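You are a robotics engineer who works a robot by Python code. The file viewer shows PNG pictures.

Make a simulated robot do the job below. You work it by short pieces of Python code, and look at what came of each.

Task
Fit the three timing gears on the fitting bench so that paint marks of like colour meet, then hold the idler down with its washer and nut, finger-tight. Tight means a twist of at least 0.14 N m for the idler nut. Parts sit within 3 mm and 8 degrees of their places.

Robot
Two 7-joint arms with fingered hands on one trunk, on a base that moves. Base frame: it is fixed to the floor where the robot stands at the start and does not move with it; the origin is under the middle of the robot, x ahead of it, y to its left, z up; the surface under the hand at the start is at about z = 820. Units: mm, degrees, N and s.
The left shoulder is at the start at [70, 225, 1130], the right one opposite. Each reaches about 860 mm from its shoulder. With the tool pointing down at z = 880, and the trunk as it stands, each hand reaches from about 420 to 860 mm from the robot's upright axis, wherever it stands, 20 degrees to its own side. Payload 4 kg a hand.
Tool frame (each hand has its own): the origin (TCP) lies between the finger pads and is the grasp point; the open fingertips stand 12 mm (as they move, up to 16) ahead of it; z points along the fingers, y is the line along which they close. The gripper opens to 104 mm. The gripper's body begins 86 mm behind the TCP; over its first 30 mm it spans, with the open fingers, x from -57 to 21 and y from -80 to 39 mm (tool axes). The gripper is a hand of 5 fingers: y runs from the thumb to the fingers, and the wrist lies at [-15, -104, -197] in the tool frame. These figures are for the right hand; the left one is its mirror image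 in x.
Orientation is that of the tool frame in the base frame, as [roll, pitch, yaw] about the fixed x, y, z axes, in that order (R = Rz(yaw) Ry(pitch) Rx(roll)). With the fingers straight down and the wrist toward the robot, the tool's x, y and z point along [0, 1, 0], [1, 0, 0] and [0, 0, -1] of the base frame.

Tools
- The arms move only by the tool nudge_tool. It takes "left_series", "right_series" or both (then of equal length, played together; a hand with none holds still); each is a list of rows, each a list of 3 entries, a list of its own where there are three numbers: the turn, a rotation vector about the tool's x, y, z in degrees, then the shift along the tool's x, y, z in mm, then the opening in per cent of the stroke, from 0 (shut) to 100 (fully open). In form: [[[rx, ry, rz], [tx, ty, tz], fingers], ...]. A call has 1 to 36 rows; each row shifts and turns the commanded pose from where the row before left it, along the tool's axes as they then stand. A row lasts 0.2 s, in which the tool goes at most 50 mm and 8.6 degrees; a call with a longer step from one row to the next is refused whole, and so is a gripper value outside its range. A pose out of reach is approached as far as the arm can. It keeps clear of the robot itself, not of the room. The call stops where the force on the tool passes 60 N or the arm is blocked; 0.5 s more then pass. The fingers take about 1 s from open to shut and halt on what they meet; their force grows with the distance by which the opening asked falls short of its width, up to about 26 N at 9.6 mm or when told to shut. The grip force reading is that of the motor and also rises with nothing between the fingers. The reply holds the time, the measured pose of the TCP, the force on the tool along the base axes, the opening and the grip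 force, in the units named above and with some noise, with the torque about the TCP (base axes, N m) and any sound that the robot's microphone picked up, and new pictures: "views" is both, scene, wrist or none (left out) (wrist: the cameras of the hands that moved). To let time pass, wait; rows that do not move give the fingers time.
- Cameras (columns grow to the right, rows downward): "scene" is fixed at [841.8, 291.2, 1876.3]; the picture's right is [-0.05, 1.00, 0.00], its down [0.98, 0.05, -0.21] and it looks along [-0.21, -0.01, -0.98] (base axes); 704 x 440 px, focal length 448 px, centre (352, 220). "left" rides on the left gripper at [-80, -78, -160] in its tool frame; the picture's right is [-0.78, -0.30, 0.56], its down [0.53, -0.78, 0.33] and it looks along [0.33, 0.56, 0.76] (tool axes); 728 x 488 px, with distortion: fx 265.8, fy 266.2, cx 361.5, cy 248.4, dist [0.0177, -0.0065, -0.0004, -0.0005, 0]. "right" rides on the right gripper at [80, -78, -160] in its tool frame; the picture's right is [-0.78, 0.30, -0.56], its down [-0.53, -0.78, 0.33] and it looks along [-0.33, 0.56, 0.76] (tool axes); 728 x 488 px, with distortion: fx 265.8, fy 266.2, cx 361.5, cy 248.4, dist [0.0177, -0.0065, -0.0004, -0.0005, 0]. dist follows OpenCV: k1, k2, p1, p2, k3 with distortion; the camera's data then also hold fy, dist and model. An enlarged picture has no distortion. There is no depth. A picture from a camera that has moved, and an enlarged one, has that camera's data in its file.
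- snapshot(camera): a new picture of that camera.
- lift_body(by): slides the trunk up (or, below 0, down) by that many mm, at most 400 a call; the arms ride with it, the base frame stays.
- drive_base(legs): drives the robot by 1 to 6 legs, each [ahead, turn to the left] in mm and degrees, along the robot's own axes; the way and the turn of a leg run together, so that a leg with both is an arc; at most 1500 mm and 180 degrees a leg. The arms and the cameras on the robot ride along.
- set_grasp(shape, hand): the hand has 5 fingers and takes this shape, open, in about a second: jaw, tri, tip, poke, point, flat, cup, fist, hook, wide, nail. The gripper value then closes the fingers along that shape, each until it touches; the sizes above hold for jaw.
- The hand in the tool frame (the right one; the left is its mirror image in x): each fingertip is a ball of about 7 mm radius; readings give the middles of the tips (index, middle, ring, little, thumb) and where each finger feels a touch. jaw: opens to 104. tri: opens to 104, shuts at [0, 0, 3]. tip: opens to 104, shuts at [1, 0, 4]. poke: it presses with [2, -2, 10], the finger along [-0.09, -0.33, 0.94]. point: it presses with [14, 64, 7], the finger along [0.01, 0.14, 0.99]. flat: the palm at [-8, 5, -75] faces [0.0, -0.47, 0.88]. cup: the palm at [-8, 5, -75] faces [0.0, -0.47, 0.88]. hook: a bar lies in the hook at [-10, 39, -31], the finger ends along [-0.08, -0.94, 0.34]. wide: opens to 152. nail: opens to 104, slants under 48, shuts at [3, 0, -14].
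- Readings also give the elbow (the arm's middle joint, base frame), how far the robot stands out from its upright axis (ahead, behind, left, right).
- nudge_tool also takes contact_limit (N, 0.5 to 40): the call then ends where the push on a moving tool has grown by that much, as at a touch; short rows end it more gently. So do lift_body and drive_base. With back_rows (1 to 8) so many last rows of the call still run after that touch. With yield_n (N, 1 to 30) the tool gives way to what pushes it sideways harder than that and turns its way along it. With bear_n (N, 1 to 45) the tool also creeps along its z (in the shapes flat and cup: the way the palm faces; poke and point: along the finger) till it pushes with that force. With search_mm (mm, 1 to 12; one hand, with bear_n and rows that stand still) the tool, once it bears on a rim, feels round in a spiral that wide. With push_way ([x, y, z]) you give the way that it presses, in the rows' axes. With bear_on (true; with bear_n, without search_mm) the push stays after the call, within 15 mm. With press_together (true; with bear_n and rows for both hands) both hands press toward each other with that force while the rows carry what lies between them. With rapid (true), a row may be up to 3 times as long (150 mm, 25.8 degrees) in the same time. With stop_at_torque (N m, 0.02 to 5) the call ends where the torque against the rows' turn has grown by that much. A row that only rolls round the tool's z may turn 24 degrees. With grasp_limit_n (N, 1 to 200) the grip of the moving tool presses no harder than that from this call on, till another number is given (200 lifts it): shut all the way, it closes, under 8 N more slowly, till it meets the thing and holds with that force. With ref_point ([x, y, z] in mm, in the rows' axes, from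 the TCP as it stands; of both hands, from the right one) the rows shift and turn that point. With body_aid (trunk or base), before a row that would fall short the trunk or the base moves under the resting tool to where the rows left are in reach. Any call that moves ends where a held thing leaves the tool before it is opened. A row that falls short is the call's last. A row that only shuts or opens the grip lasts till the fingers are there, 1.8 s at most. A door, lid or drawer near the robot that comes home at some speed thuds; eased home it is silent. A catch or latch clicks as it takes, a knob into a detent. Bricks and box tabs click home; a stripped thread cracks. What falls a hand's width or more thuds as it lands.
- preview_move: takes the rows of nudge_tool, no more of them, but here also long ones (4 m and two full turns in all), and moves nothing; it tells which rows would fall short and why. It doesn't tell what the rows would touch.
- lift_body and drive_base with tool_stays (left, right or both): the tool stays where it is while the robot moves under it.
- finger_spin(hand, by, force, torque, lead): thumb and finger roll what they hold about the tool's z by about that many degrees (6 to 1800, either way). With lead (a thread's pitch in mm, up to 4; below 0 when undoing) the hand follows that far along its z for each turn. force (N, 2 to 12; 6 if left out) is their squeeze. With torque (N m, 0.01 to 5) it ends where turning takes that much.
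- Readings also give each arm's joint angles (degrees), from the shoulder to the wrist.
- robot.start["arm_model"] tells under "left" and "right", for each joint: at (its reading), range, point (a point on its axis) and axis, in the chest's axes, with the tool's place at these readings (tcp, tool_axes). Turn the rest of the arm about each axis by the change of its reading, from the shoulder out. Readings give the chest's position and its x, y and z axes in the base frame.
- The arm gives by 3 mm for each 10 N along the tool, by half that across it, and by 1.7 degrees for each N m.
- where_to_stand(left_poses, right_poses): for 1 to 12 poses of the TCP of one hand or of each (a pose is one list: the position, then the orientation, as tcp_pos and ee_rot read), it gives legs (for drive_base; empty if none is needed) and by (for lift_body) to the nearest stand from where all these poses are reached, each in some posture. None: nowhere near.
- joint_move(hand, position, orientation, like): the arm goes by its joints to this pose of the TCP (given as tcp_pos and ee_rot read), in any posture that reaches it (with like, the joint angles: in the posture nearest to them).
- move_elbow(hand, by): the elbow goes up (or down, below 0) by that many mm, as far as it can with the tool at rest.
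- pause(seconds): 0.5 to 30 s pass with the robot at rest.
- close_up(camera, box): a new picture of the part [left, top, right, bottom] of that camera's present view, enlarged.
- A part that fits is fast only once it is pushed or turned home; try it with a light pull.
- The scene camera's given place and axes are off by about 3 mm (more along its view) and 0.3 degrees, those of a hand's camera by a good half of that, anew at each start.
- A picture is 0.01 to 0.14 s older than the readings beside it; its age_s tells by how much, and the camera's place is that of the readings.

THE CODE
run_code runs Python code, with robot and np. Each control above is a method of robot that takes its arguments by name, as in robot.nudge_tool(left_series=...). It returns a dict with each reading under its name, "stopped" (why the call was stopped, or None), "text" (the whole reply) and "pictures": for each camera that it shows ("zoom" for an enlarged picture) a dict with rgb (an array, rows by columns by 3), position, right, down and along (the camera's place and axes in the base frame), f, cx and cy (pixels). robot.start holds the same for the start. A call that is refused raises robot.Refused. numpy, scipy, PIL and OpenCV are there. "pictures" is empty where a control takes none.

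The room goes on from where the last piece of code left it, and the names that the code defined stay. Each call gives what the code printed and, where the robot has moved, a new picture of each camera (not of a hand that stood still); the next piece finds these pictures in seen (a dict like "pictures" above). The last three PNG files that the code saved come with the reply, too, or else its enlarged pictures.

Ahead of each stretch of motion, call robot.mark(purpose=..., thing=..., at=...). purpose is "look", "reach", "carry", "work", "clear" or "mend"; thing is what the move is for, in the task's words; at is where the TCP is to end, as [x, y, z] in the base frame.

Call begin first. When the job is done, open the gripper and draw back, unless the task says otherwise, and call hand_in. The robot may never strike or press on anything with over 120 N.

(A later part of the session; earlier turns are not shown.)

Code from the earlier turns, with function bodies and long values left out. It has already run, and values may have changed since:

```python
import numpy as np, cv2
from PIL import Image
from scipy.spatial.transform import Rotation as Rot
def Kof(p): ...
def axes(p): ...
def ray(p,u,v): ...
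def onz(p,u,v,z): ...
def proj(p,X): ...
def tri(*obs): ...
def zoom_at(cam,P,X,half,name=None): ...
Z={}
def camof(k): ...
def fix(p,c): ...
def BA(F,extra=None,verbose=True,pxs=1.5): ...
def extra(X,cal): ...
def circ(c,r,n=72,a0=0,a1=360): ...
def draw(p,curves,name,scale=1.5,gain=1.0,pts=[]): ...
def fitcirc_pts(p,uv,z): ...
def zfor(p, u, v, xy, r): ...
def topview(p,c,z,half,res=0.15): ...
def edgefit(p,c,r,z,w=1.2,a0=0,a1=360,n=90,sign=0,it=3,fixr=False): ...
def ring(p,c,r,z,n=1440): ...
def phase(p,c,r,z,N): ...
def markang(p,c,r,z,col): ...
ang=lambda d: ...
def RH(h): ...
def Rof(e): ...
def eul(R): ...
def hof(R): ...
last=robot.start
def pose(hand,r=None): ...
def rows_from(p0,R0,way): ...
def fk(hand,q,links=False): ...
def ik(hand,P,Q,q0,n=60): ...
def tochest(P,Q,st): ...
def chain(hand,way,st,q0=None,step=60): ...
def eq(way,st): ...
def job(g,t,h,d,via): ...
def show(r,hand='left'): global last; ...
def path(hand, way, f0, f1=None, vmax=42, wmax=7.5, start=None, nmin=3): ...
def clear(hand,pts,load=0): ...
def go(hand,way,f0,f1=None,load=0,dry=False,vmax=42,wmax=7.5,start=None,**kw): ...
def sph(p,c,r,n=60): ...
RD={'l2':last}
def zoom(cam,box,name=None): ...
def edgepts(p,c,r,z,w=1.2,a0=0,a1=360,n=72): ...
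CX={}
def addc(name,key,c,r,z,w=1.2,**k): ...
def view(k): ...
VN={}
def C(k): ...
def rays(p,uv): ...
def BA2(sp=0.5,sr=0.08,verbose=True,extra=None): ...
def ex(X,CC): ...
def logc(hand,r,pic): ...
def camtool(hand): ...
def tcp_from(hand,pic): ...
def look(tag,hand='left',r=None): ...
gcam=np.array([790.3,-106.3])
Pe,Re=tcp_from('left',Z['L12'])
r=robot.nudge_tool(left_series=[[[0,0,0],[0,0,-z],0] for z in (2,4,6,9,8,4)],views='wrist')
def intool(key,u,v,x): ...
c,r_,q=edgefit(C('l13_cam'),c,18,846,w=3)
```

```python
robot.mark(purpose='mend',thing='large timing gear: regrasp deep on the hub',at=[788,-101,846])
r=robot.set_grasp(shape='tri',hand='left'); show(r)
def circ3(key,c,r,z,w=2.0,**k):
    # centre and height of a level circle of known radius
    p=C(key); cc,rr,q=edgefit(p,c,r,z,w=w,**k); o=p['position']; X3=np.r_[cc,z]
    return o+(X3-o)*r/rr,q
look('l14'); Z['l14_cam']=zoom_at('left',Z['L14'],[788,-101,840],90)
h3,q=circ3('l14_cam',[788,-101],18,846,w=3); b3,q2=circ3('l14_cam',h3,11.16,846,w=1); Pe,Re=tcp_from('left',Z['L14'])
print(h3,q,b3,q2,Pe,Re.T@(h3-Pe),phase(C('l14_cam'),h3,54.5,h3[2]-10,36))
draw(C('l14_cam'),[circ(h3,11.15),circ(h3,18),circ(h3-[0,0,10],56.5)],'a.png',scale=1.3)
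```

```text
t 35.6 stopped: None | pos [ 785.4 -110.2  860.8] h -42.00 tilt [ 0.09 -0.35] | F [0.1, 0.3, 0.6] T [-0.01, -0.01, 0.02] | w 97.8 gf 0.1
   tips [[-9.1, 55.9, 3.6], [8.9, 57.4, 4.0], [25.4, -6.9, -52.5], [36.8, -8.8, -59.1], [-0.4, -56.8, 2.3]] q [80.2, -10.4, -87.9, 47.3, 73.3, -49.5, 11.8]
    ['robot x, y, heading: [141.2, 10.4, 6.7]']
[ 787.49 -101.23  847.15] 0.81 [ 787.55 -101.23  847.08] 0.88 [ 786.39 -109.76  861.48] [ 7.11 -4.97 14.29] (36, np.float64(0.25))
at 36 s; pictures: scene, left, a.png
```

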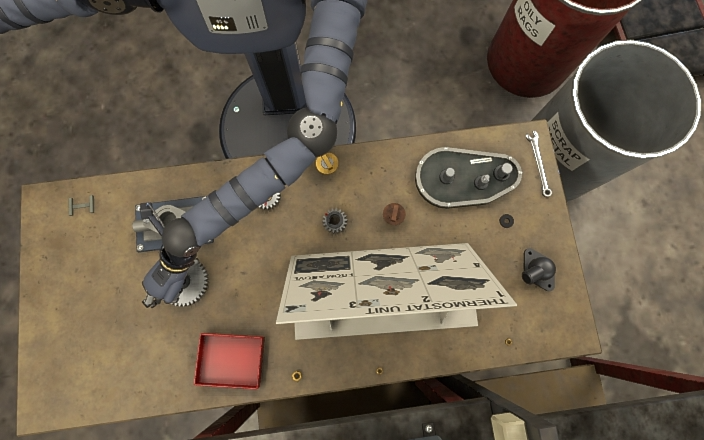

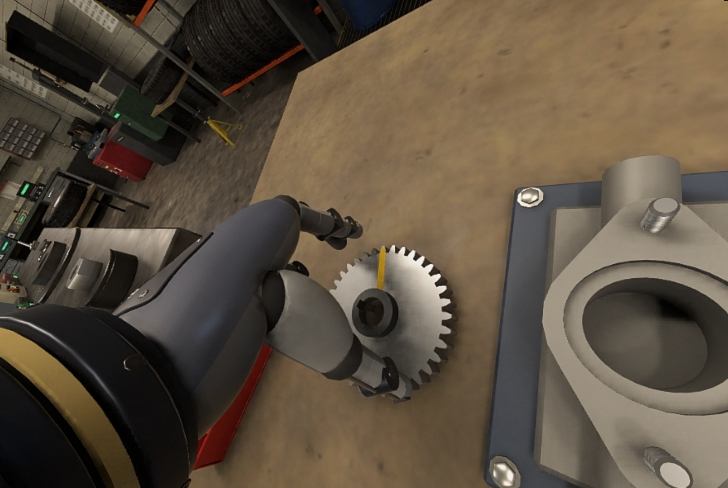

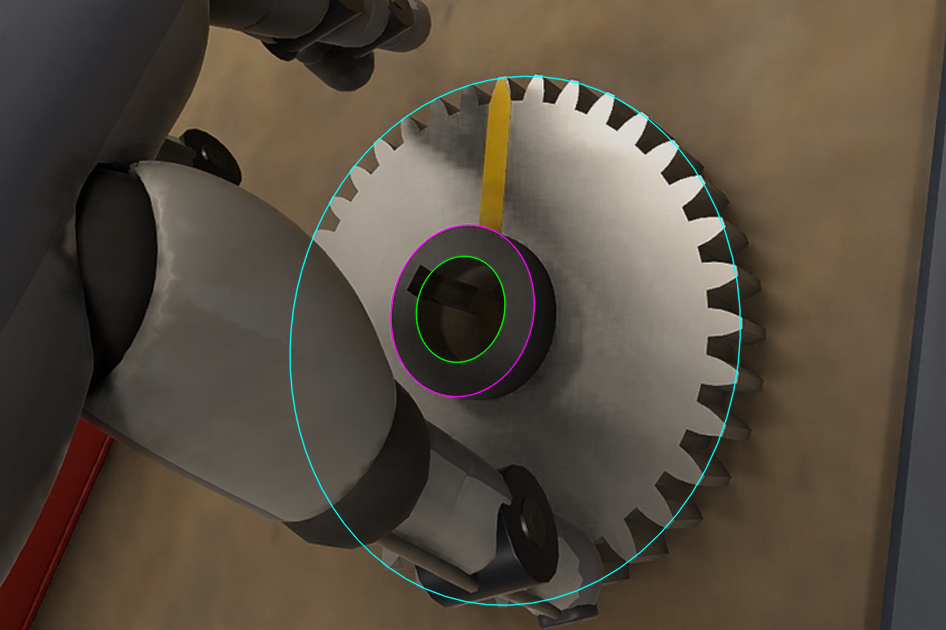

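```python
def rotx(a): return Rot.from_euler('x',a,degrees=True).as_matrix()
Rg=RH(-48)@rotx(-2)
T=h3-Rg@np.array([0.7,1.9,0]); print(T)
way=[([*T[:2],Pe[2]-1],Rg),([*T[:2],h3[2]+3.0],Rg)]
rows,pts=path('left',[way[0]],60,42,vmax=5,wmax=3,start=(Pe,Re),nmin=4)
rows+=rows_from(way[0][0],Rg,[([*T[:2],z],Rg,42) for z in np.linspace(Pe[2]-1,h3[2]+3.0,4)[1:]])
r=robot.nudge_tool(left_series=rows); show(r)
def hubtool(tag,rh=18,rb=11.16,guess=(0.7,1.9,1.5),half=60,name=None):
    look(tag); K=tag[0].upper()+tag[1:]; Pe,Re=tcp_from('left',Z[K]); g=Pe+Re@np.array(guess); k=tag+'_hub'
    Z[k]=zoom_at('left',Z[K],g,half)
    b3,q=circ3(k,g,rb,g[2],w=2.5); b3,q=circ3(k,b3,rb,b3[2],w=.8)
    print('   bore in tool',Re.T@(b3-Pe),q,'world',b3,'tcp',Pe)
    if name: draw(C(k),[circ(b3,rb),circ(b3,rh)],name,scale=1.3,gain=1.5)
    return b3,Pe,Re
b3,Pe,Re=hubtool('l15',guess=(0.7,1.9,3),name='a.png')
```

```text
[ 785.7  -100.28  847.08]
t 37.9 stopped: None | pos [ 785.2 -100.5  849.4] h -47.90 tilt [ 1.4 -1.7] | F [-0.1, -0.2, -0.6] T [0.03, 0.05, -0.03] | w 44.3 gf 0.0
   tips [[-9.2, 29.3, 2.8], [8.4, 28.8, 4.1], [25.1, -7.1, -54.2], [36.2, -8.0, -61.6], [0.9, -29.9, 3.1]] q [77.8, -7.6, -86.1, 49.0, 75.8, -47.0, 2.5]
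    ['left_touch: [-, -, -, -, [-3.8, -32.8, 12.0]]', "left joints allow a turn about the tool's z of: [30.0, -60.0]", 'robot x, y, heading: [141.2, 10.4, 6.7]']
   bore in tool [0.44 1.65 2.43] 0.81 world [ 787.06 -100.53  847.01] tcp [785.56 -99.53 849.37]
at 38 s; pictures: scene, left, a.png
```

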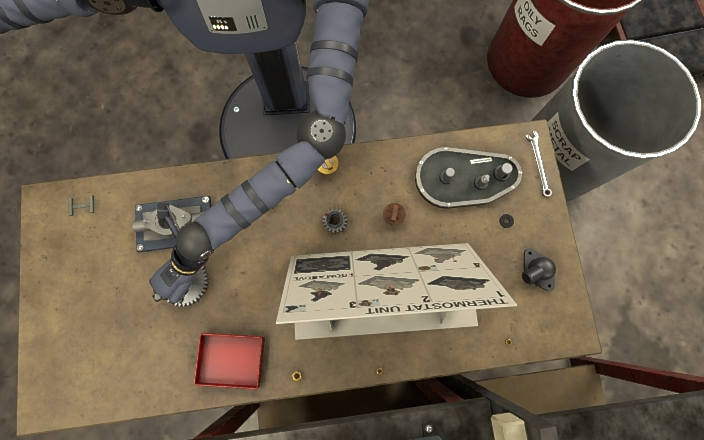

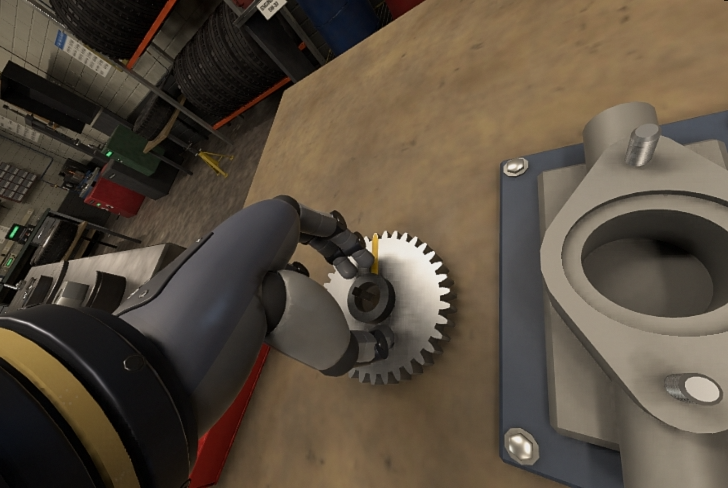

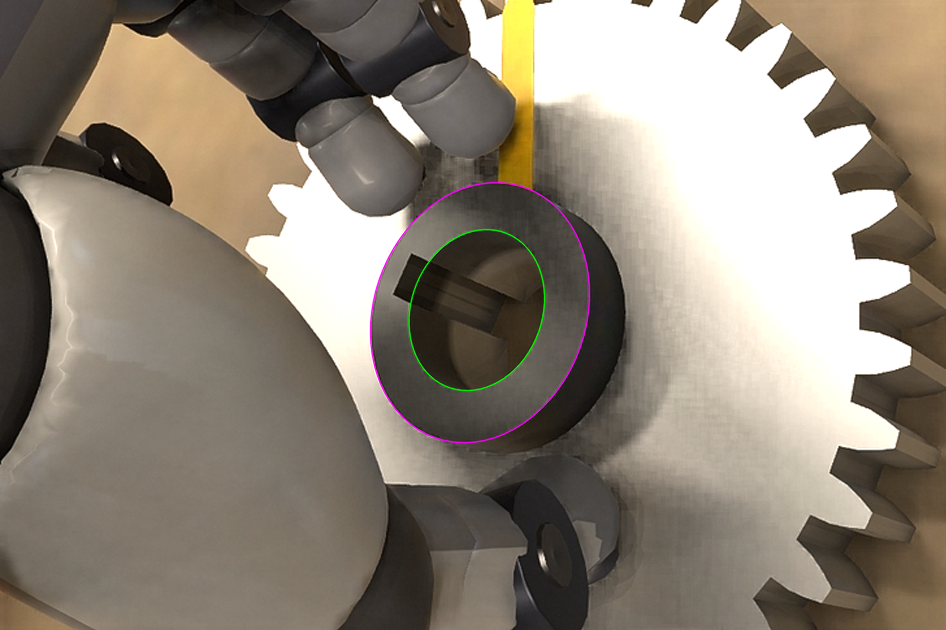

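```python
Z0=[0,0,0]
r=robot.nudge_tool(left_series=[[Z0,Z0,36],[Z0,Z0,33],[Z0,Z0,31],[Z0,Z0,31],[Z0,Z0,0],[Z0,Z0,0],[Z0,Z0,0],[Z0,Z0,0],[Z0,Z0,0]],bear_n=10); show(r)
b3,Pe,Re=hubtool('l16',guess=(0.7,1.9,1),name='a.png')
```

```text
t 40.5 stopped: None | pos [786.  -99.3 847.4] h -47.80 tilt [ 1.4 -1.7] | F [-1.1, 2.5, 10.2] T [0.12, 0.17, 0.05] | w 30.0 gf 25.8
   tips [[-9.0, 22.3, 3.0], [8.5, 22.7, 2.5], [24.8, -5.2, -64.3], [36.9, -6.3, -69.9], [0.4, -21.3, 2.0]] q [77.6, -7.8, -86.0, 48.4, 75.8, -47.0, 2.1]
    ['left_touch: [[-7.0, 17.1, 3.0], [7.2, 17.3, 2.4], -, -, [-1.3, -18.1, 3.9]]', "left joints allow a turn about the tool's z of: [20.0, -60.0]", 'robot x, y, heading: [141.2, 10.4, 6.7]']
   bore in tool [0.18 2.29 1.3 ] 0.76 world [ 787.37 -101.12  846.8 ] tcp [785.67 -99.5  848.01]
at 41 s; pictures: scene, left, a.png
```

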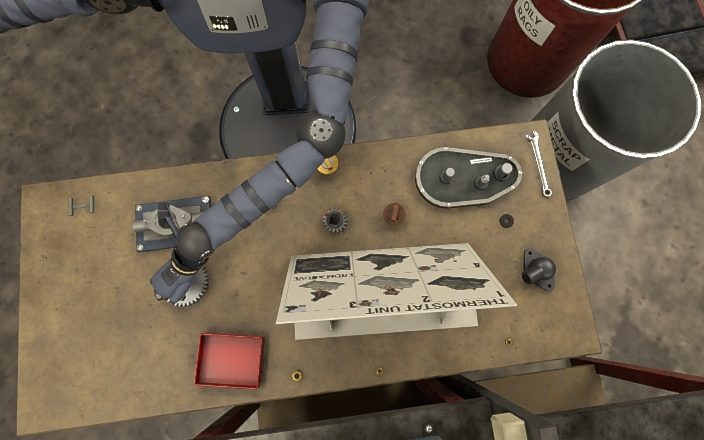

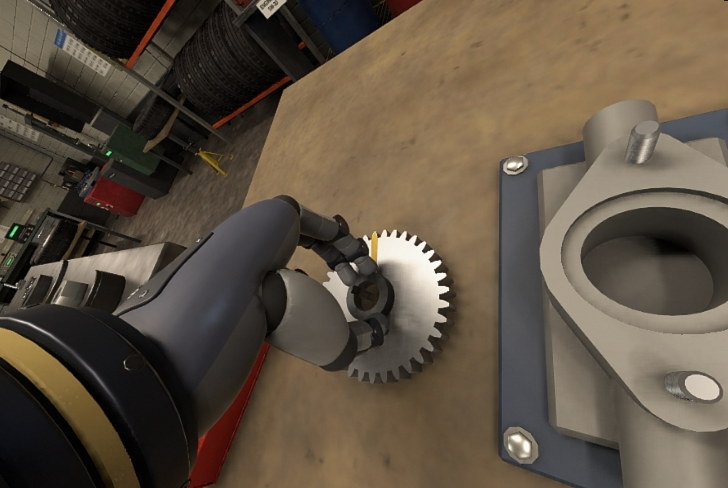

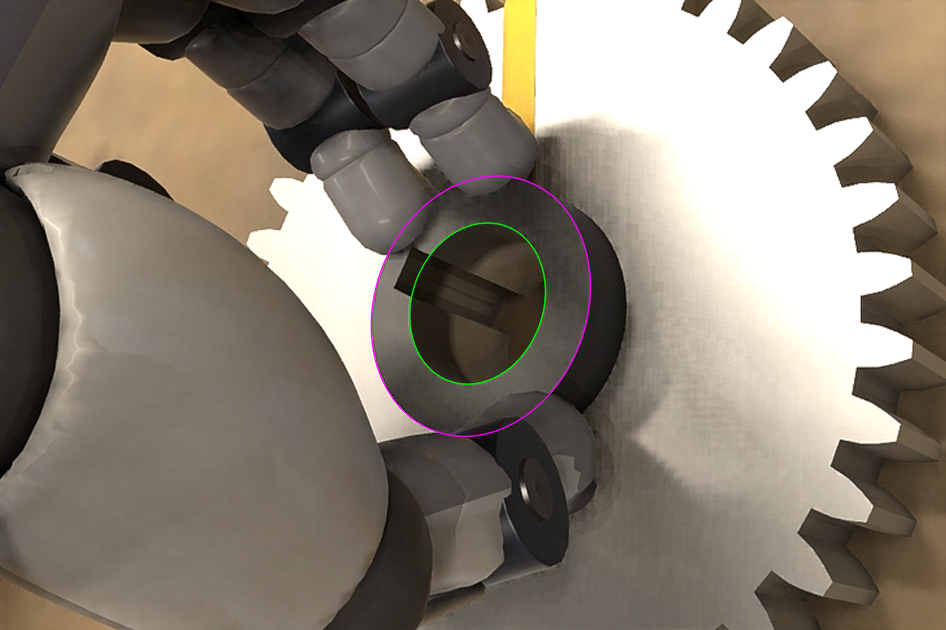

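```python
for i,dz in enumerate([3.5,1.3,1.3,1.3,1.3,1.5]):
    r=robot.nudge_tool(left_series=[[Z0,[0,0,-dz],0],[Z0,Z0,0],[Z0,Z0,0]]); show(r)
    try: b3,Pe,Re=hubtool('l17'+'abcdefg'[i],guess=(0.3,2.2,1.5))
    except Exception as e: print(e); break
    if r['stopped'] or r['left_width']<22 or (Re.T@(b3-Pe))[2]>4: break
```

```text
t 41.2 stopped: None | pos [786.4 -99.5 847.6] h -47.80 tilt [ 1.41 -1.56] | F [-1.5, 3.6, 4.3] T [0.06, 0.08, 0.05] | w 29.3 gf 26.0
   tips [[-9.4, 20.5, 3.2], [8.5, 22.7, 2.5], [24.8, -5.2, -64.3], [36.9, -6.3, -69.9], [0.4, -21.3, 2.0]] q [77.6, -7.8, -85.8, 48.4, 75.7, -47.1, 2.0]
    ['left_touch: [[-7.0, 16.8, 3.0], [6.3, 18.0, 3.5], -, -, [-1.4, -17.3, 3.2]]', "left joints allow a turn about the tool's z of: [20.0, -60.0]", 'robot x, y, heading: [141.2, 10.4, 6.7]']
   bore in tool [0.07 1.98 1.63] 0.78 world [ 787.44 -101.23  846.56] tcp [786.02 -99.76 848.12]
t 41.9 stopped: None | pos [786.3 -99.3 847.7] h -47.80 tilt [ 1.47 -1.77] | F [0.2, 0.9, 2.1] T [0.02, 0.03, -0.01] | w 29.3 gf 26.2
   tips [[-9.4, 20.5, 3.2], [8.5, 22.7, 2.5], [24.8, -5.2, -64.3], [36.9, -6.3, -69.9], [0.4, -21.3, 2.0]] q [77.6, -7.6, -85.9, 48.8, 75.6, -47.1, 2.3]
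    ['left_touch: [[-7.1, 16.6, 2.9], [7.0, 18.1, 3.1], -, -, [-1.2, -16.9, 3.2]]', "left joints allow a turn about the tool's z of: [20.0, -60.0]", 'robot x, y, heading: [141.3, 10.4, 6.7]']
   bore in tool [-0.16  1.99  1.35] 0.76 world [ 787.25 -101.16  846.87] tcp [786.   -99.54 848.15]
t 42.6 stopped: None | pos [786.4 -99.5 847.9] h -47.70 tilt [ 1.34 -1.62] | F [-0.9, 2.3, -0.2] T [0.07, 0.04, 0.03] | w 29.0 gf 26.3
   tips [[-9.4, 20.5, 3.2], [8.5, 22.7, 2.5], [24.8, -5.2, -64.3], [36.9, -6.3, -69.9], [0.4, -21.3, 2.0]] q [77.6, -7.6, -85.9, 48.9, 75.5, -47.2, 2.4]
    ['left_touch: [[-8.1, 17.0, 3.0], [7.2, 18.4, 2.8], -, -, [-1.3, -17.1, 2.0]]', "left joints allow a turn about the tool's z of: [30.0, -60.0]", 'robot x, y, heading: [141.2, 10.4, 6.7]']
   bore in tool [-0.01  1.97  1.77] 0.77 world [ 787.64 -101.48  846.38] tcp [786.28 -99.97 848.09]
t 43.3 stopped: None | pos [ 784.9 -100.1  848.4] h -47.80 tilt [ 1.34 -1.62] | F [-1.0, 1.6, -3.6] T [0.06, -0.03, -0.03] | w 28.7 gf 25.8
   tips [[-9.1, 20.8, 3.6], [7.9, 22.4, 3.4], [24.7, -2.8, -65.2], [36.9, -6.3, -69.9], [-0.7, -21.5, 2.4]] q [77.7, -7.5, -85.8, 49.1, 75.4, -47.2, 2.5]
    ['left_touch: [[-7.6, 16.5, 4.4], [6.9, 17.9, 4.6], -, -, [-1.2, -16.4, 3.0]]', "left joints allow a turn about the tool's z of: [30.0, -60.0]", 'robot x, y, heading: [141.2, 10.4, 6.7]']
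   bore in tool [-0.15  2.07  2.2 ] 0.73 world [ 787.65 -101.51  846.44] tcp [786.32 -99.81 848.57]
t 44.4 stopped: None | pos [785.6 -99.3 854.6] h -47.80 tilt [ 1.47 -1.77] | F [0.4, 1.6, 3.7] T [0.05, 0.07, 0.01] | w 24.6 gf 25.9
   tips [[-8.2, 17.4, 2.9], [8.1, 20.4, 2.8], [24.7, -2.8, -65.2], [37.6, -5.9, -71.6], [-1.6, -14.9, 1.2]] q [78.1, -7.4, -85.5, 49.2, 75.6, -47.5, 2.5]
    ['left_touch: [[-5.6, 18.3, 9.8], [3.7, 18.1, 10.2], -, -, [0.6, -16.0, 9.3]]', "left joints allow a turn about the tool's z of: [30.0, -60.0]", 'robot x, y, heading: [141.3, 10.4, 6.7]']
   bore in tool [2.6  4.91 5.36] 0.4 world [ 791.27 -101.99  850.23] tcp [785.91 -99.95 855.39]
at 44 s; pictures: scene, left, 138_zoom.png, 141_zoom.png, 144_zoom.png
```

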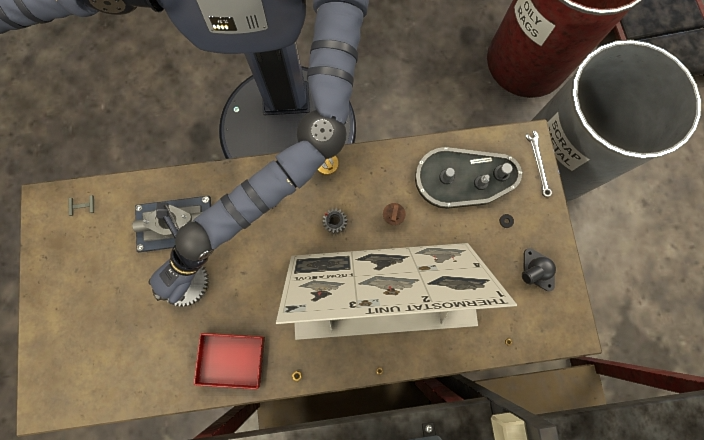

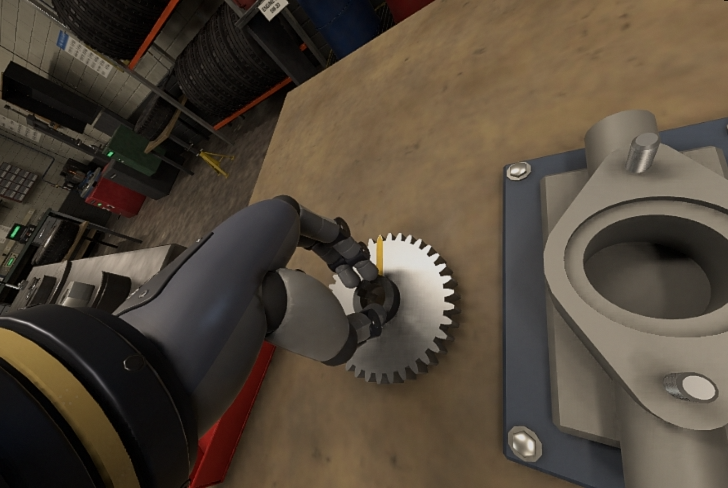

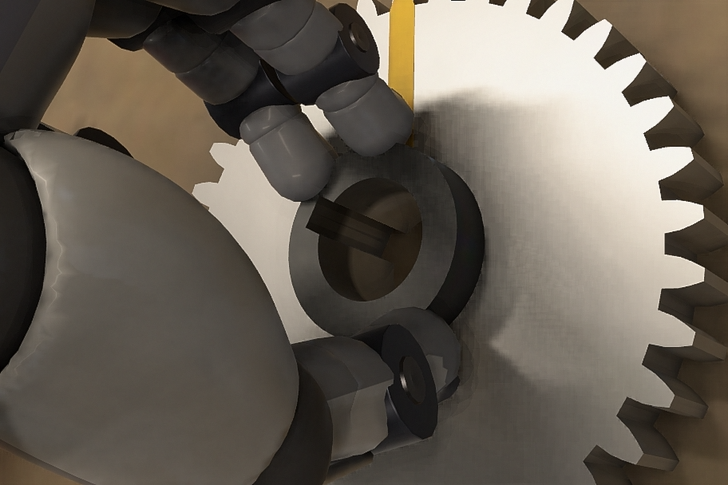

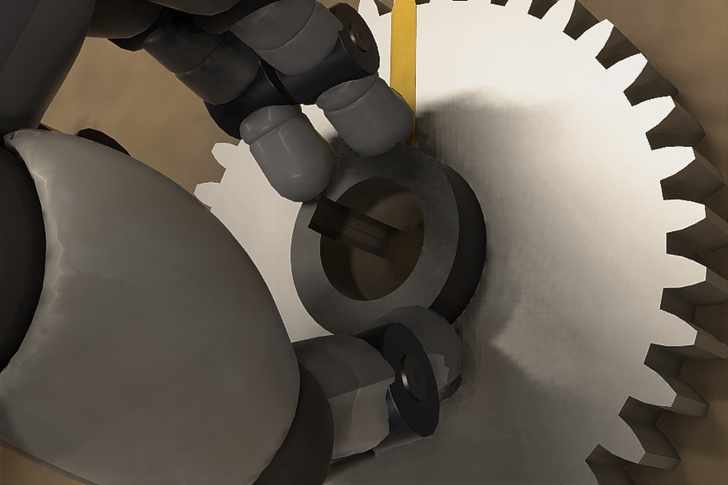

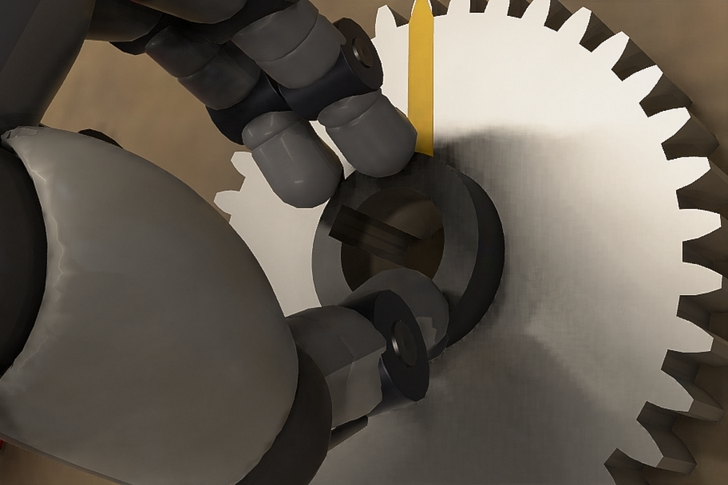

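```python
robot.mark(purpose='mend',thing='large timing gear: nail pinch at the foot of the hub',at=[786,-100,840])
r=robot.nudge_tool(left_series=[[[1,0,0],[0,0,-3],35],[[1,0,0],[0,0,-3],45]]); show(r)
r=robot.set_grasp(shape='nail',hand='left'); show(r)
r=robot.nudge_tool(left_series=[[Z0,Z0,43]]); show(r)
b3,Pe,Re=hubtool('l18',guess=(0.3,2.5,14.5),half=75,name='a.png')
```

```text
t 45.3 stopped: None | pos [ 784.9 -100.5  856.7] h -48.10 tilt [ 0.2  -0.22] | F [0.7, 0.4, 0.1] T [-0.01, -0.01, 0.0] | w 47.2 gf 0.0
   tips [[-8.6, 31.3, 3.7], [9.1, 31.0, 3.9], [25.4, -7.9, -56.6], [36.3, -7.8, -62.2], [-0.2, -34.0, 3.2]] q [78.8, -8.9, -85.1, 46.9, 77.0, -49.9, 0.8]
    ["left joints allow a turn about the tool's z of: [20.0, -60.0]", 'robot x, y, heading: [141.2, 10.4, 6.7]']
t 46.2 stopped: None | pos [ 785.2 -100.1  856.6] h -48.10 tilt [ 0.2  -0.22] | F [-0.4, -0.2, 0.4] T [0.03, -0.01, 0.02] | w 103.1 gf 0.0
   tips [[0.4, 57.7, 3.4], [8.7, -4.0, -45.0], [25.1, -7.2, -55.6], [36.3, -7.8, -62.2], [0.1, -59.6, 2.3]] q [78.8, -8.9, -85.1, 46.9, 76.9, -49.9, 0.8]
    ['robot x, y, heading: [141.2, 10.4, 6.7]']
t 47.7 stopped: None | pos [ 785.2 -100.1  856.6] h -48.10 tilt [ 0.2  -0.22] | F [0.1, 0.2, 0.4] T [0.02, 0.0, 0.0] | w 44.4 gf 0.1
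   tips [[-1.1, 29.4, -13.6], [9.0, -4.5, -47.6], [25.1, -7.2, -55.6], [36.3, -7.8, -62.2], [-1.0, -29.8, -14.7]] q [78.8, -8.9, -85.1, 46.9, 76.9, -49.9, 0.8]
    ["left joints allow a turn about the tool's z of: [20.0, -60.0]", 'robot x, y, heading: [141.2, 10.4, 6.7]']
   bore in tool [ 0.43  2.17 10.72] 0.8 world [ 787.51 -102.31  845.99] tcp [ 785.72 -100.94  856.7 ]
at 48 s; pictures: scene, left, a.png
```

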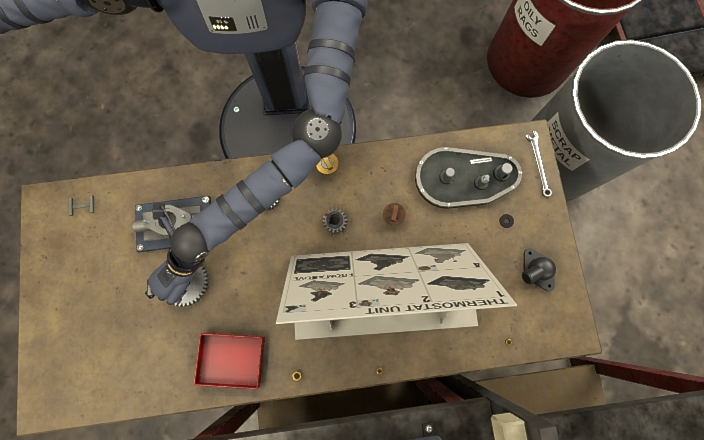

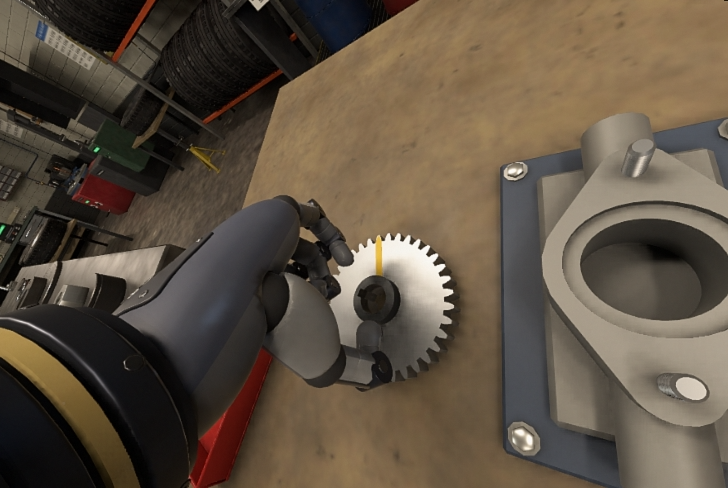

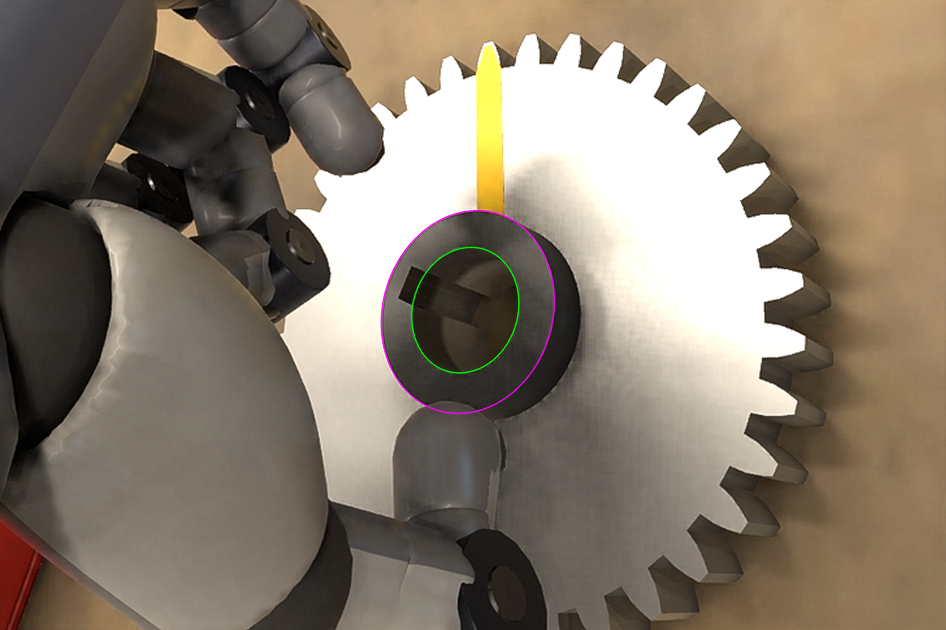

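```python
rows=[[Z0,[0.25,0.25,5],43]]*3+[[Z0,[0,0,z],43] for z in (4.5,3,2,1.2,1,1,1,1,1)]
r=robot.nudge_tool(left_series=rows,contact_limit=3); show(r)
b3,Pe,Re=hubtool('l19',guess=(0,1.5,-16.5),half=75,name='a.png')
```

```text
t 50.6 stopped: stopped in row 12 (left hand): the force on the tool changed by as much as was asked; the commanded pose now lies on the row's line, as far along as the tool got | pos [ 785.2 -100.2  829.3] h -48.10 tilt [ 0.2  -0.22] | F [-0.2, 0.4, 1.3] T [-0.02, 0.03, 0.01] | w 45.0 gf 0.0
   tips [[-0.4, 29.8, -13.8], [9.0, -4.5, -47.6], [25.1, -7.2, -55.6], [36.6, -8.1, -61.3], [-1.0, -29.8, -14.7]] q [76.0, -10.2, -85.2, 43.6, 76.1, -47.7, -1.4]
    ['left_touch: [[-5.0, 27.2, -5.8], -, -, -, -]', "left joints allow a turn about the tool's z of: [20.0, -50.0]", 'robot x, y, heading: [141.2, 10.4, 6.7]', "stopped in row 12 (left hand): the force on the tool changed by as much as was asked; the commanded pose now lies on the row's line, as far along as the tool got"]
   bore in tool [ -0.04   0.76 -17.26] 0.77 world [ 787.76 -102.65  846.84] tcp [ 787.32 -102.12  829.57]
at 51 s; pictures: scene, left, a.png
```

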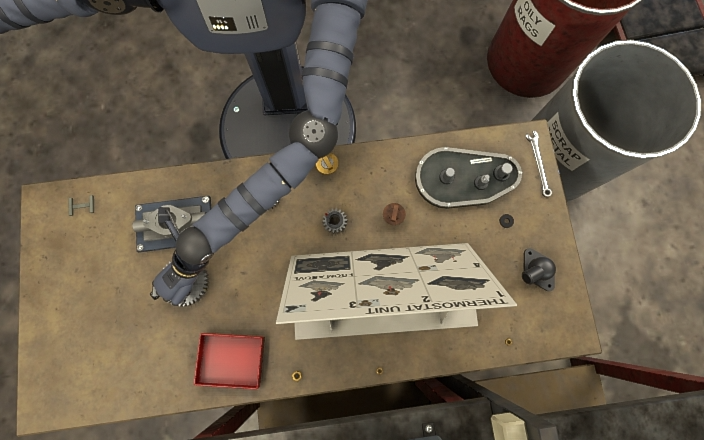

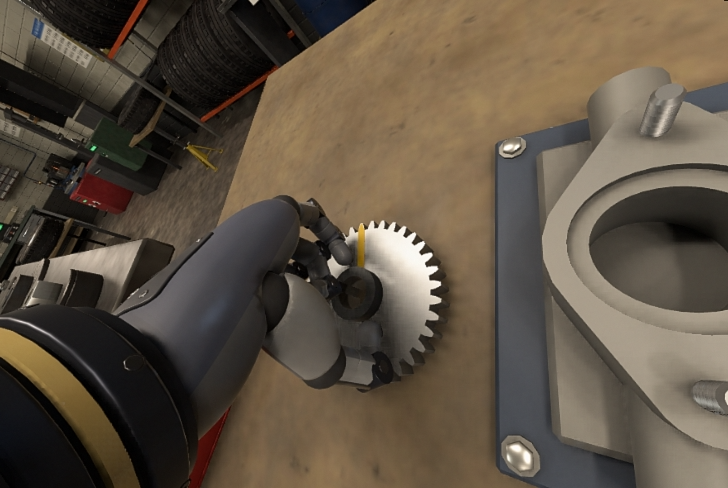

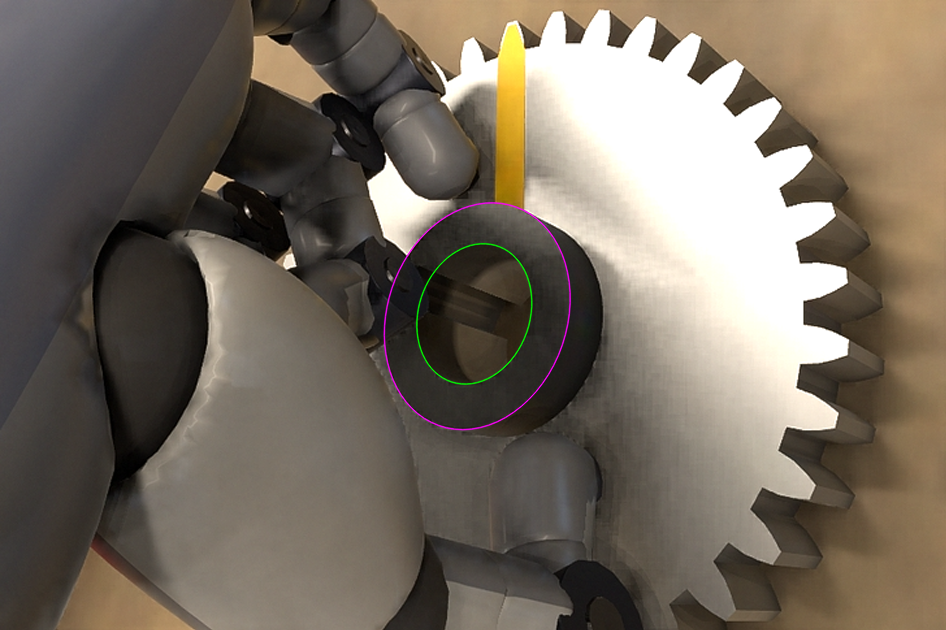

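```python
r=robot.nudge_tool(left_series=[[Z0,Z0,43],[Z0,Z0,0],[Z0,Z0,0],[Z0,Z0,0],[Z0,Z0,0]],bear_n=4); show(r)
b3,Pe,Re=hubtool('l20',guess=(0,1,-17),half=75,name='a.png')
```

```text
t 52.4 stopped: None | pos [ 789.  -100.1  829.1] h -47.80 tilt [ 0.19 -0.36] | F [3.2, 0.7, 4.2] T [-0.02, 0.02, 0.12] | w 30.6 gf 25.7
   tips [[-4.1, 22.6, -14.2], [9.3, -3.0, -52.7], [24.9, -7.0, -60.7], [36.3, -7.0, -67.8], [-3.2, -24.5, -15.5]] q [75.9, -10.3, -85.2, 43.4, 76.0, -47.5, -1.4]
    ['left_touch: [[-1.2, 17.3, -10.3], -, -, -, [-1.1, -17.2, -9.4]]', "left joints allow a turn about the tool's z of: [20.0, -50.0]", 'robot x, y, heading: [141.3, 10.4, 6.7]']
   bore in tool [ -1.92   0.2  -18.13] 0.79 world [ 786.36 -101.3   846.56] tcp [787.74 -99.95 828.42]
at 52 s; pictures: scene, left, a.png
```

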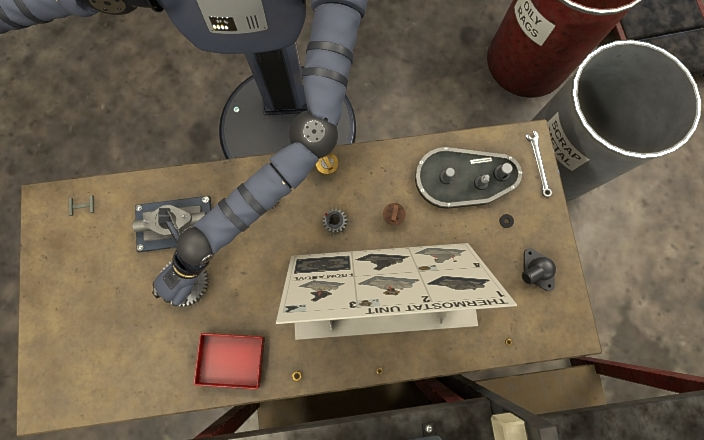

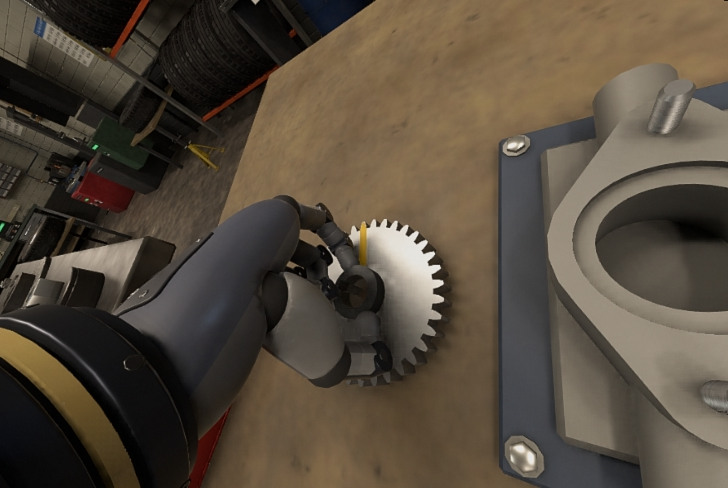

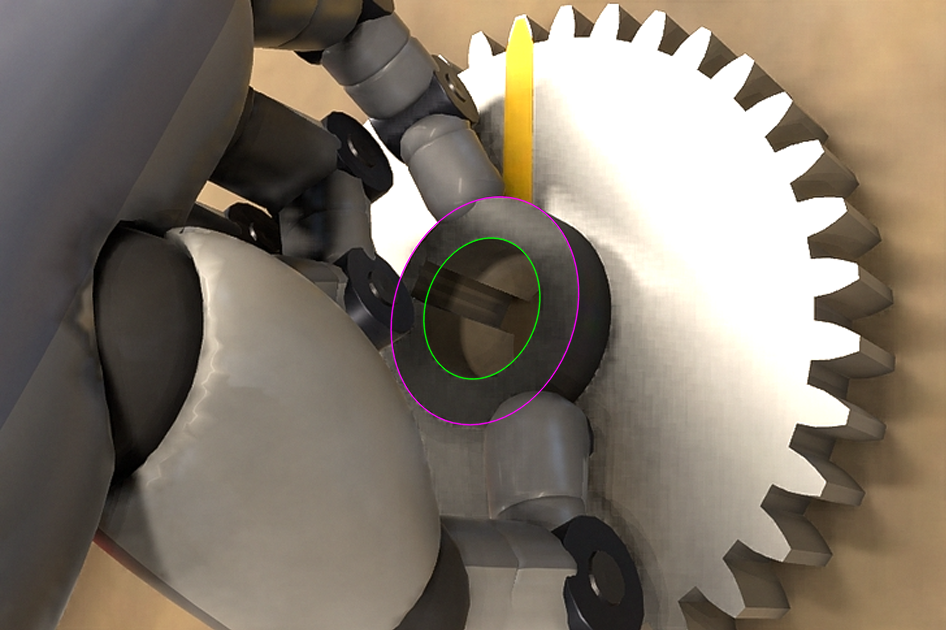

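```python
for i,dz in enumerate([3.5,2,2,2.5]):
    r=robot.nudge_tool(left_series=[[Z0,[0,0,-dz],0],[Z0,Z0,0],[Z0,Z0,0]]); show(r)
    try: b3,Pe,Re=hubtool('l21'+'abcdefg'[i],guess=(-2,0.2,-17.5),half=75)
    except Exception as e: print(e); break
    if r['stopped'] or r['left_width']<22 or (Re.T@(b3-Pe))[2]>-13: break
```

```text
t 53.1 stopped: None | pos [ 788.6 -100.4  829.5] h -47.80 tilt [ 0.27 -0.3 ] | F [2.7, 1.9, 1.4] T [-0.02, 0.02, 0.08] | w 29.6 gf 26.3
   tips [[-4.8, 22.2, -12.7], [9.0, -1.7, -58.1], [24.6, -5.0, -65.1], [37.0, -5.3, -71.7], [-1.9, -24.3, -14.9]] q [76.0, -10.2, -85.2, 43.7, 75.7, -47.7, -1.0]
    ['left_touch: [[-1.3, 16.4, -8.9], -, -, -, [-1.3, -18.8, -10.5]]', "left joints allow a turn about the tool's z of: [20.0, -50.0]", 'robot x, y, heading: [141.2, 10.4, 6.7]']
   bore in tool [ -1.98   0.27 -17.5 ] 0.76 world [ 786.26 -100.9   847.93] tcp [787.65 -99.44 830.43]
t 53.9 stopped: None | pos [ 787.5 -100.9  830.3] h -47.90 tilt [ 0.28 -0.16] | F [1.2, 2.4, -3.1] T [-0.02, 0.03, 0.1] | w 29.1 gf 25.6
   tips [[-4.8, 22.2, -12.7], [9.0, -1.7, -58.1], [24.6, -5.0, -65.1], [37.0, -5.3, -71.7], [-2.2, -24.0, -13.4]] q [76.0, -10.2, -85.1, 43.8, 75.7, -47.8, -1.0]
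    ['left_touch: [[-1.8, 17.4, -8.4], -, -, -, [-0.7, -18.2, -10.9]]', "left joints allow a turn about the tool's z of: [20.0, -50.0]", 'robot x, y, heading: [141.2, 10.4, 6.7]']
   bore in tool [ -2.05   0.01 -17.37] 0.74 world [ 785.96 -100.99  848.08] tcp [787.54 -99.67 830.71]
t 54.6 stopped: None | pos [ 786.6 -102.   829.6] h -48.00 tilt [ 0.2  -0.22] | F [0.5, 1.4, -7.8] T [-0.06, -0.01, 0.01] | w 28.0 gf 25.3
   tips [[-3.2, 20.5, -12.8], [9.0, -1.7, -58.1], [24.6, -5.0, -65.1], [37.0, -5.3, -71.7], [-2.2, -24.0, -13.4]] q [76.1, -10.2, -85.1, 43.9, 75.7, -47.9, -1.0]
    ['left_touch: [[-2.0, 16.3, -9.1], -, -, -, [-1.4, -19.3, -10.6]]', "left joints allow a turn about the tool's z of: [20.0, -50.0]", 'robot x, y, heading: [141.2, 10.4, 6.7]']
   bore in tool [ -1.98  -0.25 -16.87] 0.77 world [ 785.19 -102.85  846.04] tcp [ 786.9  -101.78  829.18]
t 55.3 stopped: None | pos [ 788.1 -102.2  832.6] h -48.20 tilt [ 0.27 -0.16] | F [-0.3, 0.7, -11.0] T [-0.03, -0.04, 0.0] | w 27.3 gf 25.7
   tips [[-5.0, 21.3, -12.2], [9.0, -1.7, -58.1], [24.6, -5.0, -65.1], [37.0, -5.3, -71.7], [-2.2, -24.0, -13.4]] q [76.2, -10.1, -84.9, 44.1, 75.7, -48.1, -1.0]
    ['left_touch: [[-2.5, 16.8, -8.7], -, -, -, [-1.5, -18.9, -11.2]]', "left joints allow a turn about the tool's z of: [20.0, -50.0]", 'robot x, y, heading: [141.2, 10.4, 6.7]']
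   bore in tool [ -1.58   0.35 -15.07] 0.81 world [ 787.97 -102.46  846.95] tcp [ 788.99 -101.19  831.88]
at 55 s; pictures: scene, left, 165_zoom.png, 168_zoom.png, 171_zoom.png
```

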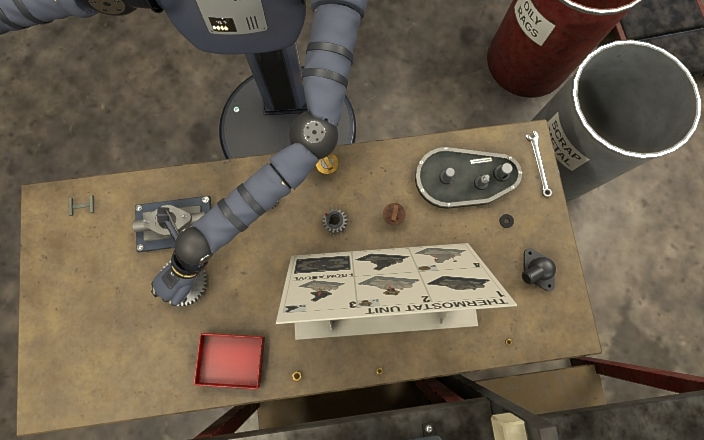

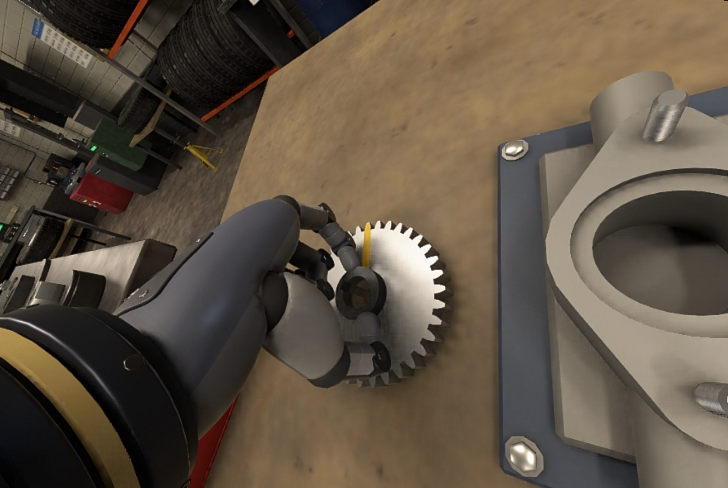

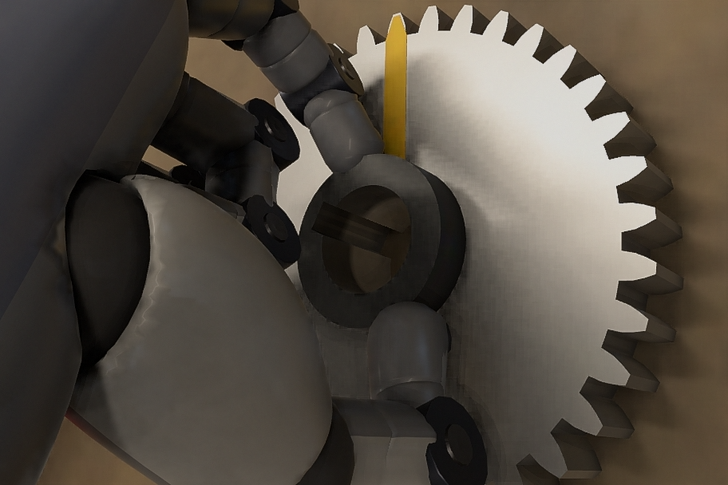

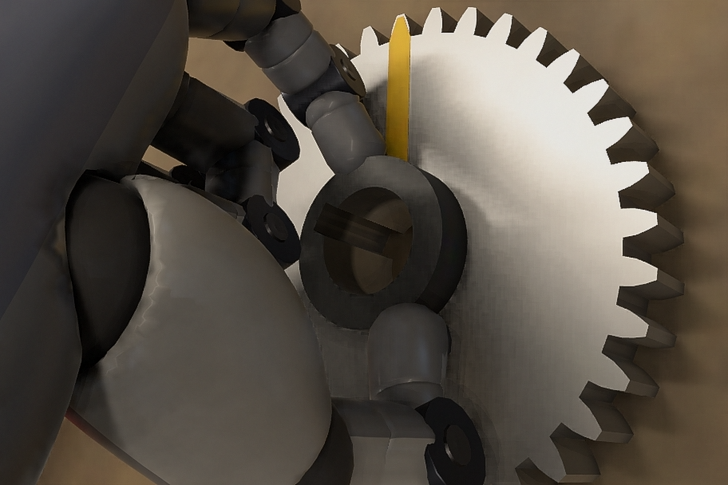

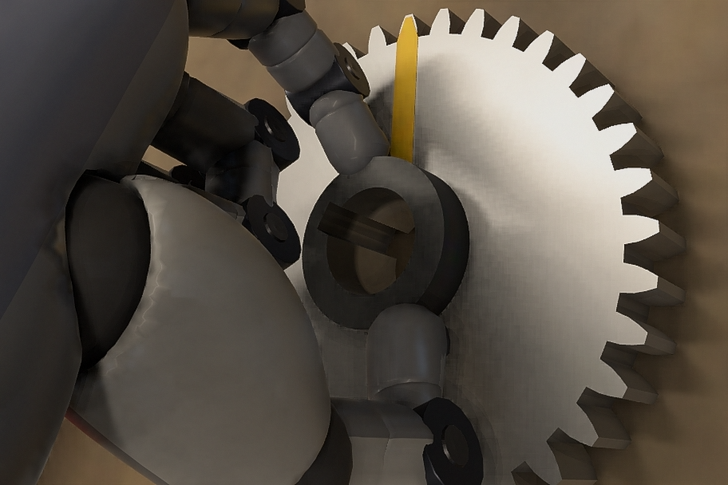

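```python
def toothavg(key,c,z,N,ph,ks,rp):
    p=C(key); rr=np.arange(rp-5.5,rp+4.5,0.05); ww=np.arange(-5,5,0.05); acc=0
    for k in ks:
        a=np.radians(ph+k*360/N); W,Rr=np.meshgrid(ww,rr[::-1])
        P=np.c_[(c[0]+Rr*np.cos(a)-W*np.sin(a)).ravel(),(c[1]+Rr*np.sin(a)+W*np.cos(a)).ravel(),np.full(W.size,z)]
        uv=(proj(p,P)-.5).astype(np.float32)
        acc=acc+cv2.remap(p['rgb'],uv[:,0].reshape(W.shape),uv[:,1].reshape(W.shape),cv2.INTER_LINEAR).astype(float)
    im=cv2.resize((acc/len(ks)).astype(np.uint8),None,fx=2,fy=2)
    for i in range(0,400,40): im[i,::4]=(0,255,0); im[::4,i]=(0,255,0)
    return im[:400,:400]
a=toothavg('r_cam',CX['cam_h'],CX['cam_h'][2]-10,36,phase(C('r_cam'),CX['cam_h'],54,836.7,36)[1],range(36),54)
b=toothavg('l_crank',CX['cr_h'],CX['cr_h'][2]-10,18,phase(C('l_crank'),CX['cr_h'],27,836.8,18)[1],range(6,15),27)
c=toothavg('r_idler',CX['id_h'],CX['id_h'][2]-10,20,phase(C('r_idler'),CX['id_h'],30,836.8,20)[1],range(20),30)
Image.fromarray(np.hstack([a,b,c])).save('a.png')
```

```text
at 55 s; pictures: a.png
```

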